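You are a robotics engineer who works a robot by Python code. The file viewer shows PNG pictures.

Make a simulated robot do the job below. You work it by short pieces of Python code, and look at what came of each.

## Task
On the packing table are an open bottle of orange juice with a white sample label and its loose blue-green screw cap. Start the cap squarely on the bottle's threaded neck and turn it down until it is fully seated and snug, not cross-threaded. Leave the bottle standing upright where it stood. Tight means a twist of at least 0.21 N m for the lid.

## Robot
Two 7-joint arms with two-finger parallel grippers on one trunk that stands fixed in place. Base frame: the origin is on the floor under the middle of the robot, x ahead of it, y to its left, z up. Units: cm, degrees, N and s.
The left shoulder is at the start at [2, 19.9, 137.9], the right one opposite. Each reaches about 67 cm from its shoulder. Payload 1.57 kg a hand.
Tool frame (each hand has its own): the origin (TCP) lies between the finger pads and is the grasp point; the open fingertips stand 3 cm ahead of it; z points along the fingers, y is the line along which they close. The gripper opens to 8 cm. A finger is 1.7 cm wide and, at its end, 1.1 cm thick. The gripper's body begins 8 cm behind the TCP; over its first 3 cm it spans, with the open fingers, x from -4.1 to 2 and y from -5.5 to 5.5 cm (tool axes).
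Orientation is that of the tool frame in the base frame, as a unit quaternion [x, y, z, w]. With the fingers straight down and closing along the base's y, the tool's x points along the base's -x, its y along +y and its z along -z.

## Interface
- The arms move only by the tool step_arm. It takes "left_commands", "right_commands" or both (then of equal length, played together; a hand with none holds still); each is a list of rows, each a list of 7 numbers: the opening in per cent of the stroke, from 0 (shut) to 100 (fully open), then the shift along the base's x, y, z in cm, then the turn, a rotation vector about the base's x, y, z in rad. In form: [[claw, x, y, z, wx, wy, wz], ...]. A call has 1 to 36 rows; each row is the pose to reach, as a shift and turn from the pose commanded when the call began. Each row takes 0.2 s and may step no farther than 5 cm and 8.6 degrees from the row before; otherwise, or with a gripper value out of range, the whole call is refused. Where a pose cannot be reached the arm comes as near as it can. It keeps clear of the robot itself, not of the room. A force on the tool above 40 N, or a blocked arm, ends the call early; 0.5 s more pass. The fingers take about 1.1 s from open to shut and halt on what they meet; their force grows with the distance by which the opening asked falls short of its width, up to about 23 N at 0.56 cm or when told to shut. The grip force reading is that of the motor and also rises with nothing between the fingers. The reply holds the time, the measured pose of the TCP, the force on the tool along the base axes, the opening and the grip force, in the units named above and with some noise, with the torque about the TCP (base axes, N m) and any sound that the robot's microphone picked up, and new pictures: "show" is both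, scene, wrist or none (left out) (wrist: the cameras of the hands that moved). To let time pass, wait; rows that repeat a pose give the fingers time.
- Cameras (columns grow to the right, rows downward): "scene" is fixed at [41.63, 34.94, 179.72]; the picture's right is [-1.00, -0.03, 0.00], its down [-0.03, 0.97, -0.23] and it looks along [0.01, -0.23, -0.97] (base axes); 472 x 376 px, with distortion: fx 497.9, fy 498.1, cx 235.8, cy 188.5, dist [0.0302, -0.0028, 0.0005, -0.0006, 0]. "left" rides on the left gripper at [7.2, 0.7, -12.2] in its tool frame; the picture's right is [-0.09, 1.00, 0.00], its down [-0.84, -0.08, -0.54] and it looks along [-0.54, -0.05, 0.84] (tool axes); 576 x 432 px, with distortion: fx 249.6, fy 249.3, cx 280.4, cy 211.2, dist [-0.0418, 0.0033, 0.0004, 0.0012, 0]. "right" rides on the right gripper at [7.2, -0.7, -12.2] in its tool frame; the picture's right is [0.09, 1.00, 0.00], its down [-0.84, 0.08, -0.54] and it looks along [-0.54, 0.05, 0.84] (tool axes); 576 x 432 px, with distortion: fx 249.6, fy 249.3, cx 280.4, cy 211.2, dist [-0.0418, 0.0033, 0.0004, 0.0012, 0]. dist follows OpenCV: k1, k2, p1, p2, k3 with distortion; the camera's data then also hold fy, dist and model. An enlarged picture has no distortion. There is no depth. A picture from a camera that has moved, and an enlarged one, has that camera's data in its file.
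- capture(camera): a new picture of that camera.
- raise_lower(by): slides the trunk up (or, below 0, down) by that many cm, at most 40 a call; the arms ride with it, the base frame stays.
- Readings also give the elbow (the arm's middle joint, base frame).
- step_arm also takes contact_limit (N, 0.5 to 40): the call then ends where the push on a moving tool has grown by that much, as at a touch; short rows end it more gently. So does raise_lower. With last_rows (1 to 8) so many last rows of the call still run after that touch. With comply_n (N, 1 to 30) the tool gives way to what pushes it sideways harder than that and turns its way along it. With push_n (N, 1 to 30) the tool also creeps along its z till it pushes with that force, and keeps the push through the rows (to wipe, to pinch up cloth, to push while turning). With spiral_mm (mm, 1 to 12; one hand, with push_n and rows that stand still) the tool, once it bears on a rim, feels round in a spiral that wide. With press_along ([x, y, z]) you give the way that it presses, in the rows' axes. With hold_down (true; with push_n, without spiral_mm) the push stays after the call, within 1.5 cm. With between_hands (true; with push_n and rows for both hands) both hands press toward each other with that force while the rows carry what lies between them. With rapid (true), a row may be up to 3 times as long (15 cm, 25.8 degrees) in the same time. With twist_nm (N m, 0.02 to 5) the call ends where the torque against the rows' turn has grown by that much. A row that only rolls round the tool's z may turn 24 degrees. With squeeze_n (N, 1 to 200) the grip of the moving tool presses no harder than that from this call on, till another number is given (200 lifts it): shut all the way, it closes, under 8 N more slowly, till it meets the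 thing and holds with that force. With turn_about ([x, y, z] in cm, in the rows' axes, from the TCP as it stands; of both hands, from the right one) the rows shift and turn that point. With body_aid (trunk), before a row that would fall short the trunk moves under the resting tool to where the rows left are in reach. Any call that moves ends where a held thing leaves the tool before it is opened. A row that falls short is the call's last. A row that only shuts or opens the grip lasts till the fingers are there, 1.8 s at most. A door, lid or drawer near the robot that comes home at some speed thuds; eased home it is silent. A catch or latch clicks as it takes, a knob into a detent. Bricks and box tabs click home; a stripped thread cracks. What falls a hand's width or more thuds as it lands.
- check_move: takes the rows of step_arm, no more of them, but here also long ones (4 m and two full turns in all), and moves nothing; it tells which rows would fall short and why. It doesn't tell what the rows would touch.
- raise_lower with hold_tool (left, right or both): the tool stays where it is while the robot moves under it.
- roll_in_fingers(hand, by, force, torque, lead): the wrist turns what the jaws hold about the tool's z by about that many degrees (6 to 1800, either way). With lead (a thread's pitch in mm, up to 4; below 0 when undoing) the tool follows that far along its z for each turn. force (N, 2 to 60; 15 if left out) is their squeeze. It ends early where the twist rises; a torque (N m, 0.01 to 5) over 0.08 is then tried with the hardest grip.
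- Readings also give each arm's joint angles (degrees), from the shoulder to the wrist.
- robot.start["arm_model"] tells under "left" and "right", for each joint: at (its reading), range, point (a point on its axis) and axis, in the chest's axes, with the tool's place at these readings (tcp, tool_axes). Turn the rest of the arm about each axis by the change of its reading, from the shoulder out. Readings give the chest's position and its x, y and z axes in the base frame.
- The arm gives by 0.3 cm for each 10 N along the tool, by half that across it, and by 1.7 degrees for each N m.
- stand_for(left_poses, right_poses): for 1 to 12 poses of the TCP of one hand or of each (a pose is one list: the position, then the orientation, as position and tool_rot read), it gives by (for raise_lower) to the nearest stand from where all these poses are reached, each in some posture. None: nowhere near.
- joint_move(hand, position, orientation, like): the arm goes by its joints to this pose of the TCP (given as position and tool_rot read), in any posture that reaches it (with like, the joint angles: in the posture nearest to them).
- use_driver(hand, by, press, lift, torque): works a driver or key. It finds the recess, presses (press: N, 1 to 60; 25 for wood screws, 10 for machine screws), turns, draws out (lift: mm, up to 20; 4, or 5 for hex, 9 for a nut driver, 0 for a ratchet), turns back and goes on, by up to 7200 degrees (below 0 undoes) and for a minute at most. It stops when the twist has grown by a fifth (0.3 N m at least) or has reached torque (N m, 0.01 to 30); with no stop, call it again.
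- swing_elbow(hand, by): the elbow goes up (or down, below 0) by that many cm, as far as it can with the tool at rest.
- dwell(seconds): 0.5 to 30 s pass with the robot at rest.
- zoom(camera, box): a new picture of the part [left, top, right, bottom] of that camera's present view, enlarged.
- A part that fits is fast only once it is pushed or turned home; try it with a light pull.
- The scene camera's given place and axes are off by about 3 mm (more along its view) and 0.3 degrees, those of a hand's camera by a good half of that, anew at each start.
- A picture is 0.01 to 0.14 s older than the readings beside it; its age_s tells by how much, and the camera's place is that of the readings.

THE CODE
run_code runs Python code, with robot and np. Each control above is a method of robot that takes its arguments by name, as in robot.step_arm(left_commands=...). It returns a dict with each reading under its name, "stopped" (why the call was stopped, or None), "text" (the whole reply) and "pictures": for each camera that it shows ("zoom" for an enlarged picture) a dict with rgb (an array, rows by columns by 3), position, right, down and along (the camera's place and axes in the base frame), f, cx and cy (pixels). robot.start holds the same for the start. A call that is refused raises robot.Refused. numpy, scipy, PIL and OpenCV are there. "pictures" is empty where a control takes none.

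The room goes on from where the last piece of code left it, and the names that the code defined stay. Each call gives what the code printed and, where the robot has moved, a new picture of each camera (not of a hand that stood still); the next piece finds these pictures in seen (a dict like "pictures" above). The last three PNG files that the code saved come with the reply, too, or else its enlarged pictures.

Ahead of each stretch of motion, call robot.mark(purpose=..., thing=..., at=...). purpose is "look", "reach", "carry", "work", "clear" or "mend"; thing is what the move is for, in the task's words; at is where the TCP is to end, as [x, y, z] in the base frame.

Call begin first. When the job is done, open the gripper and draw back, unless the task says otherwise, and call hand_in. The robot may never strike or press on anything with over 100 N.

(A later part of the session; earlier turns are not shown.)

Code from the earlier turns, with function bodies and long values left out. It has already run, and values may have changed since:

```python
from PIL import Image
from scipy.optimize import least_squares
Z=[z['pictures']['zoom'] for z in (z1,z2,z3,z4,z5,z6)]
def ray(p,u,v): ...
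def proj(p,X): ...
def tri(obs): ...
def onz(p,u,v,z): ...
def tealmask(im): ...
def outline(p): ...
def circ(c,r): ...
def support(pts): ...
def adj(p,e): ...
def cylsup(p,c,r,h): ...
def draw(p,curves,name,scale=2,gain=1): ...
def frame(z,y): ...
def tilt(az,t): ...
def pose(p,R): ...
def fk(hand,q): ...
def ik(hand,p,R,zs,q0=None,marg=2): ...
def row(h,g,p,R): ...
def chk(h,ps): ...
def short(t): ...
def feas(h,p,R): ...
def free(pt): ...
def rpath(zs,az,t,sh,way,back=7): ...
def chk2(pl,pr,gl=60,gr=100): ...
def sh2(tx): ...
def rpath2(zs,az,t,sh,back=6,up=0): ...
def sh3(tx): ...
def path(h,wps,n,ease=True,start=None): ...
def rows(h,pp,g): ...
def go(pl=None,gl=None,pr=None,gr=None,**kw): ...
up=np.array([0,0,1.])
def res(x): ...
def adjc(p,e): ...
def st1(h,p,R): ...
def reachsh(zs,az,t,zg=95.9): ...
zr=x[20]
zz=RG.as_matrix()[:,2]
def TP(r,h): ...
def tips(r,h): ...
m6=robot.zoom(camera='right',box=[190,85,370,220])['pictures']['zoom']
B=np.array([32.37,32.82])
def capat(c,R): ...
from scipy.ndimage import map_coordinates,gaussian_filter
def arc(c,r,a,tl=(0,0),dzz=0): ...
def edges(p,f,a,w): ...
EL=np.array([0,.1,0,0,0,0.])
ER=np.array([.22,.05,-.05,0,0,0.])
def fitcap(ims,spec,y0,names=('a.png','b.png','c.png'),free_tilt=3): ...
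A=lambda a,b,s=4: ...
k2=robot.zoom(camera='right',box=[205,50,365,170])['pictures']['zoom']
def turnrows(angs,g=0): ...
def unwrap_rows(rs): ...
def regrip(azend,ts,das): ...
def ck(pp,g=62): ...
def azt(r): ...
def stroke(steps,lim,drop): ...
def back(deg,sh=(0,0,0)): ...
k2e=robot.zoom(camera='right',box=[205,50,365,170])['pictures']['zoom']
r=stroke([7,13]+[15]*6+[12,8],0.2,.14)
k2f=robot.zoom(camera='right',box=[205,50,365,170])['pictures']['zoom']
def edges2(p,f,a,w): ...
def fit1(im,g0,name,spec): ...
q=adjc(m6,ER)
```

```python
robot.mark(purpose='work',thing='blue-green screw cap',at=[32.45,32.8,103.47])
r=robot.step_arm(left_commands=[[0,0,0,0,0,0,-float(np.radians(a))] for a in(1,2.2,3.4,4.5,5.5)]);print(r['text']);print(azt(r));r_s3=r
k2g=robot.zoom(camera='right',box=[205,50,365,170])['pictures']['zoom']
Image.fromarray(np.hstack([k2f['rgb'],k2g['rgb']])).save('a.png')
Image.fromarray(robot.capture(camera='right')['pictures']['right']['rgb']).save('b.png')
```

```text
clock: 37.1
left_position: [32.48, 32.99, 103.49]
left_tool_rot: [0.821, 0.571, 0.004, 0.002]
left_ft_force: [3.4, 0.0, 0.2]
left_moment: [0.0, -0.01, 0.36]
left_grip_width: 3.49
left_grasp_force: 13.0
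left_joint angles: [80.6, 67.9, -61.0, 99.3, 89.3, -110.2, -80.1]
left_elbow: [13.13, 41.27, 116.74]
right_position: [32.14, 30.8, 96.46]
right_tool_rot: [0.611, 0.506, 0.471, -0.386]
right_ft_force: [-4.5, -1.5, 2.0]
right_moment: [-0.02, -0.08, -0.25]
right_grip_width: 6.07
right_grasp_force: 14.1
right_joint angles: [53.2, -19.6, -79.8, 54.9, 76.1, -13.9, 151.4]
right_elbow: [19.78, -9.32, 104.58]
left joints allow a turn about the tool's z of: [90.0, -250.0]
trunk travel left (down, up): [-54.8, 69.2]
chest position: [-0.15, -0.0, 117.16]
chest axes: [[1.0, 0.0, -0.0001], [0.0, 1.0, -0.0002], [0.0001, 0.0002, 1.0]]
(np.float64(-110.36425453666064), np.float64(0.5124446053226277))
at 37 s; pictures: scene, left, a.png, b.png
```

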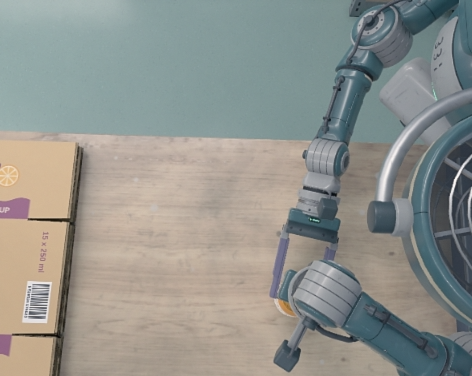

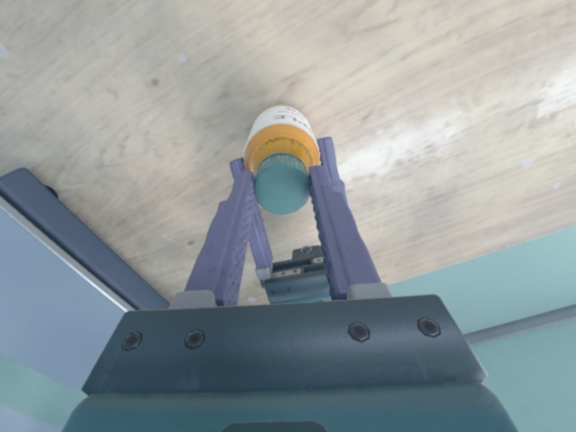

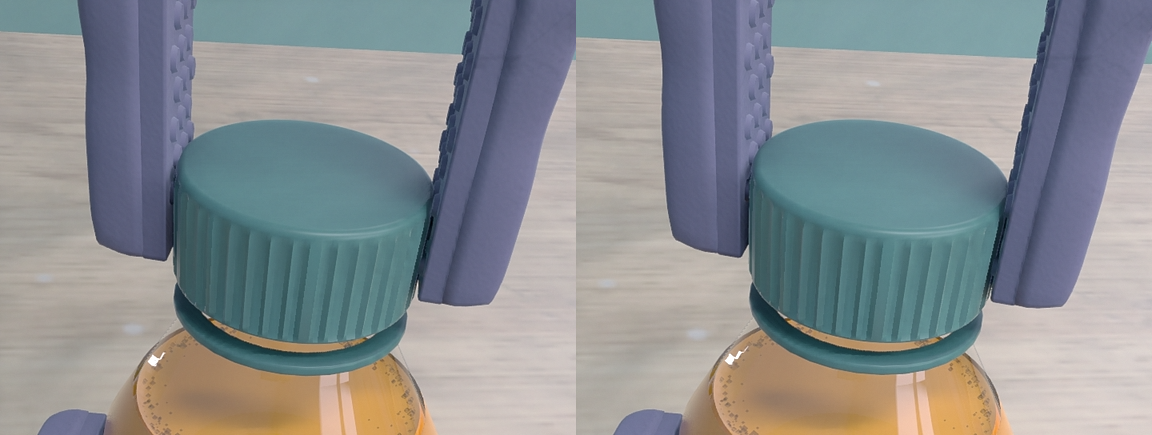

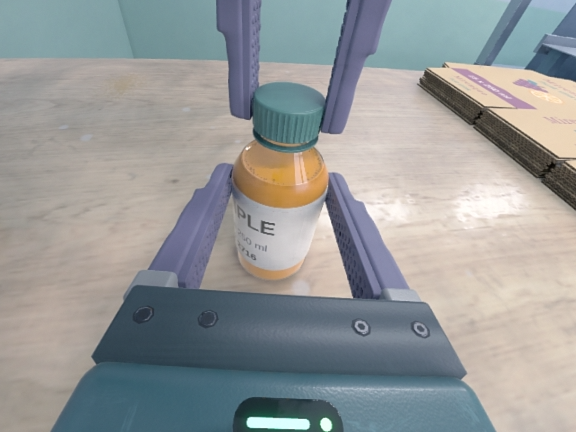

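```python
robot.mark(purpose='clear',thing='capped bottle of orange juice',at=[32.5,33.0,119.5])
gl=[55,70,85,100]+[100]*9
gr=[0,0,0,0,85,100,100,100]+[100]*5
dd=[0]*8+[.6,1.8,3.3,4.7,5.5]
Lr=[[g,0,0,0,0,0,0] for g in gl];Rr_=[[g,*[float(v) for v in -d*zz],0,0,0] for g,d in zip(gr,dd)]
tx=robot.check_move(left_commands=Lr,right_commands=Rr_)['text'];print(tx)
assert 'every row' in tx
r=robot.step_arm(left_commands=Lr,right_commands=Rr_);print(r['text'])
assert not r['stopped'] and r['left_grip_width']>7 and r['right_grip_width']>7.7
f1=robot.zoom(camera='right',box=[225,55,345,145])['pictures']['zoom']
r=robot.raise_lower(by=16);print(r['text'])
f2=robot.zoom(camera='left',box=[225,20,335,102])['pictures']['zoom']
```

```text
every row is in reach
clock: 42.2
left_position: [32.45, 32.95, 103.49]
left_tool_rot: [0.826, 0.564, 0.002, -0.001]
left_ft_force: [0.4, 0.4, -0.2]
left_moment: [0.01, 0.02, -0.02]
left_grip_width: 7.96
left_grasp_force: 0.1
left_joint angles: [80.6, 67.6, -61.0, 99.0, 89.4, -110.6, -81.0]
left_elbow: [13.12, 41.21, 116.51]
right_position: [31.19, 25.54, 98.03]
right_tool_rot: [0.61, 0.507, 0.47, -0.387]
right_ft_force: [-0.4, -0.4, 0.5]
right_moment: [0.02, -0.03, 0.02]
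right_grip_width: 7.99
right_grasp_force: 0.0
right_joint angles: [40.8, -7.6, -64.8, 80.6, 53.7, -30.6, 160.3]
right_elbow: [18.05, -14.39, 100.38]
left joints allow a turn about the tool's z of: [90.0, -250.0]
right joints allow a turn about the tool's z of: [20.0, -360.0]
trunk travel left (down, up): [-54.8, 69.2]
chest position: [-0.14, 0.01, 117.16]
chest axes: [[1.0, 0.0, 0.0], [0.0, 1.0, 0.0001], [0.0, -0.0001, 1.0]]
clock: 44.7
left_position: [32.4, 32.8, 119.44]
left_tool_rot: [0.826, 0.564, 0.002, -0.001]
left_ft_force: [0.9, -0.5, 0.0]
left_moment: [0.0, 0.0, -0.01]
left_grip_width: 7.96
left_grasp_force: 0.1
left_joint angles: [81.7, 67.9, -62.4, 99.2, 89.8, -110.1, -80.8]
left_elbow: [12.97, 41.4, 132.79]
right_position: [31.16, 25.49, 114.04]
right_tool_rot: [0.61, 0.507, 0.47, -0.387]
right_ft_force: [-0.2, -0.6, -0.7]
right_moment: [0.02, 0.02, -0.02]
right_grip_width: 7.99
right_grasp_force: 0.1
right_joint angles: [40.5, -7.7, -64.6, 80.6, 53.7, -30.8, 160.0]
right_elbow: [18.09, -14.47, 116.05]
trunk travel left (down, up): [-70.8, 53.2]
chest position: [-0.02, -0.0, 133.14]
chest axes: [[1.0, 0.0, 0.0], [0.0, 1.0, 0.0], [0.0, 0.0, 1.0]]
at 45 s; pictures: scene, right, left, 728_zoom.png, 730_zoom.png
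```

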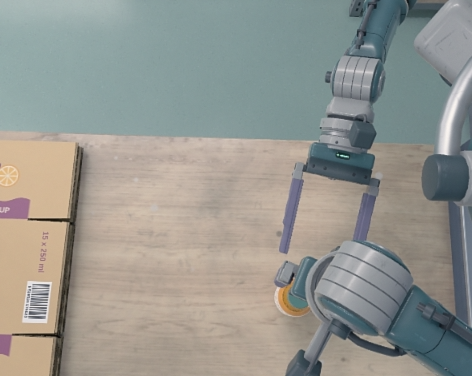

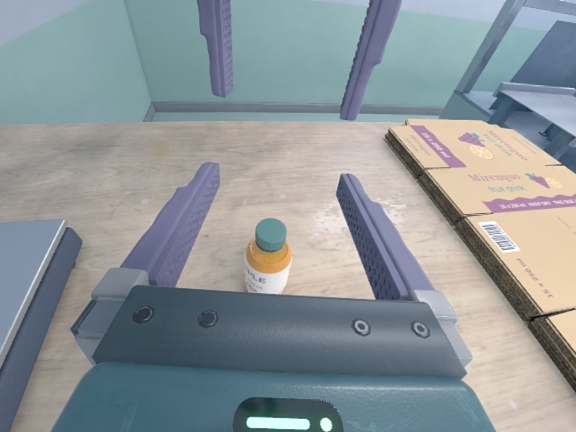

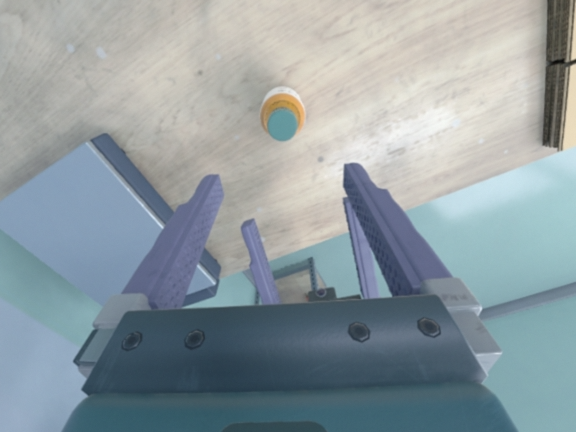

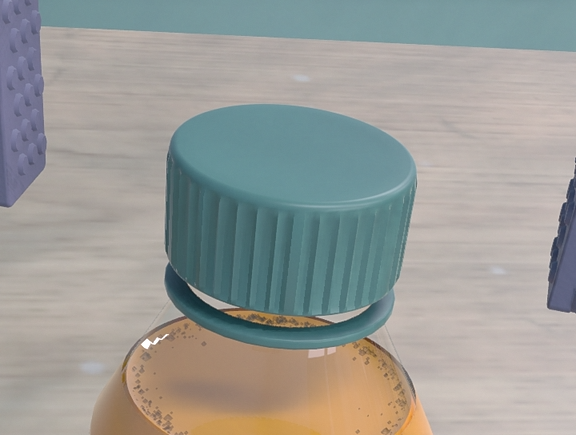

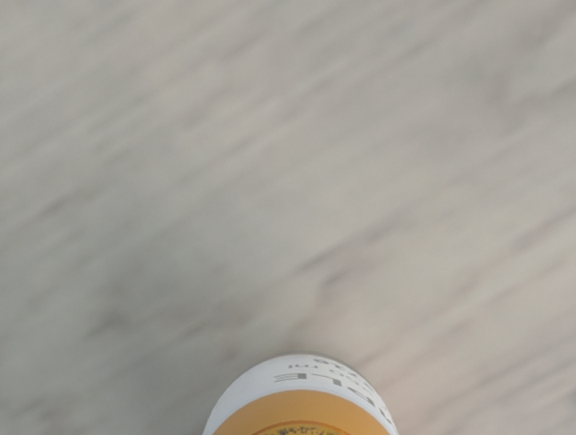

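```python
fit1(f1,.33,'a.png',[('rb',A(185,335)),('cb',A(212,300)),('ct',A(0,160))])
print('cap top',tri([(adjc(seen['left'],EL),282.5,125.5),(adjc(seen['right'],ER),271,232)]),'start',B)
f3=robot.zoom(camera='scene',box=[265,268,325,328])['pictures']['zoom']
Image.fromarray(np.hstack([Z[0]['rgb'],f3['rgb']])).save('b.png')
```

```text
a.png gap 0.38 tilt [ 0.933 -0.068] [-0.274 -0.28   0.176  1.527] rms 0.37
cap top (array([ 32.564,  32.625, 101.468]), [np.float64(0.07), np.float64(0.07)]) start [32.37 32.82]
at 45 s; pictures: a.png, b.png
```

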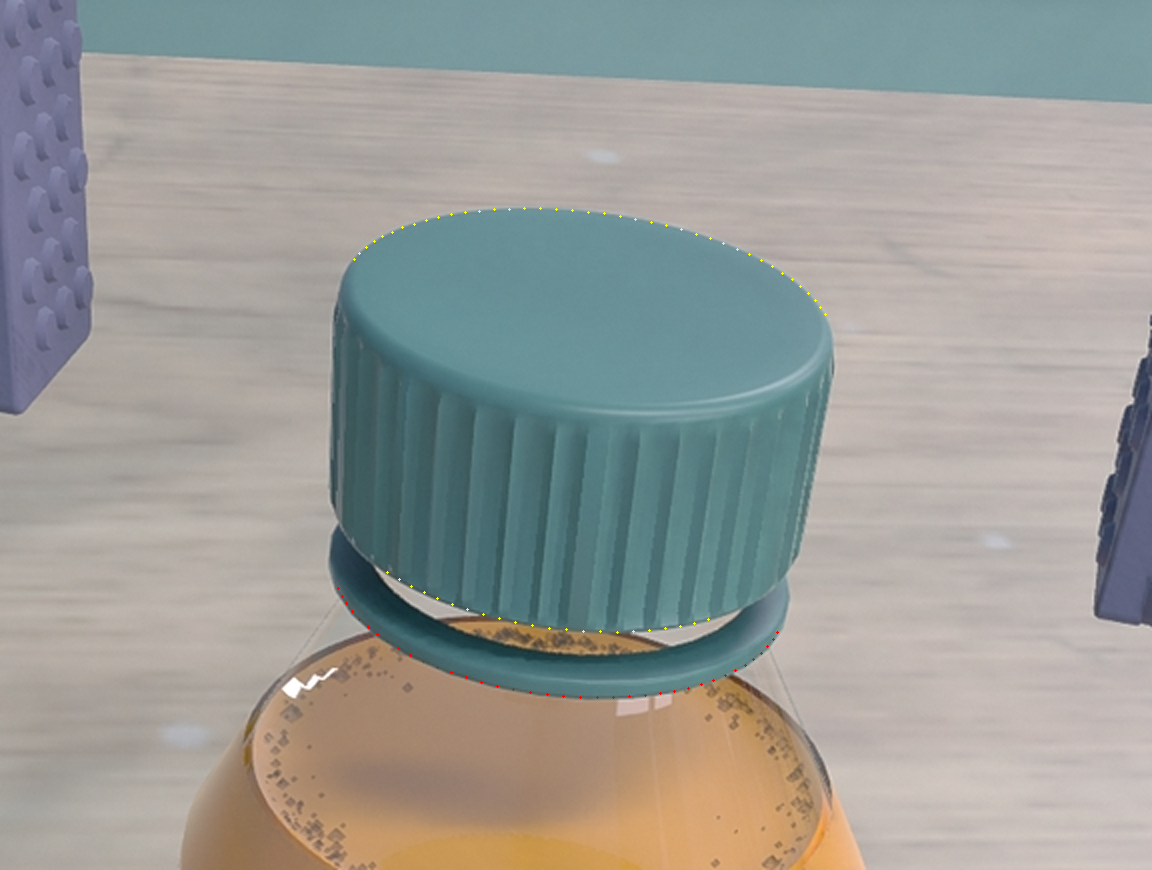

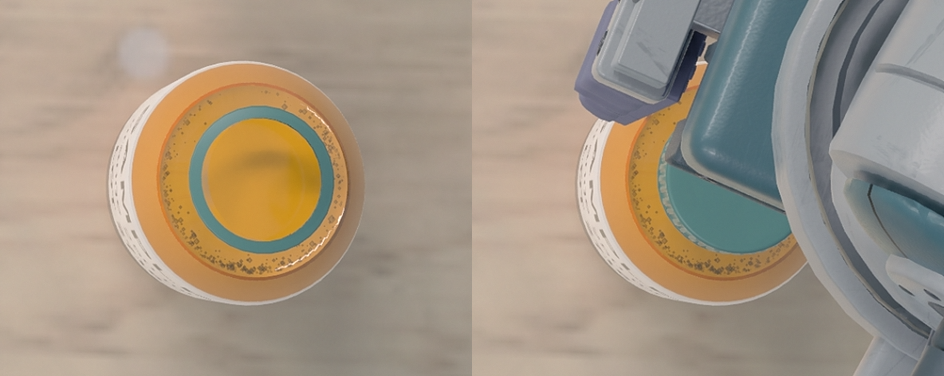

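Request:
hand_in()

```text
Handed in.
```

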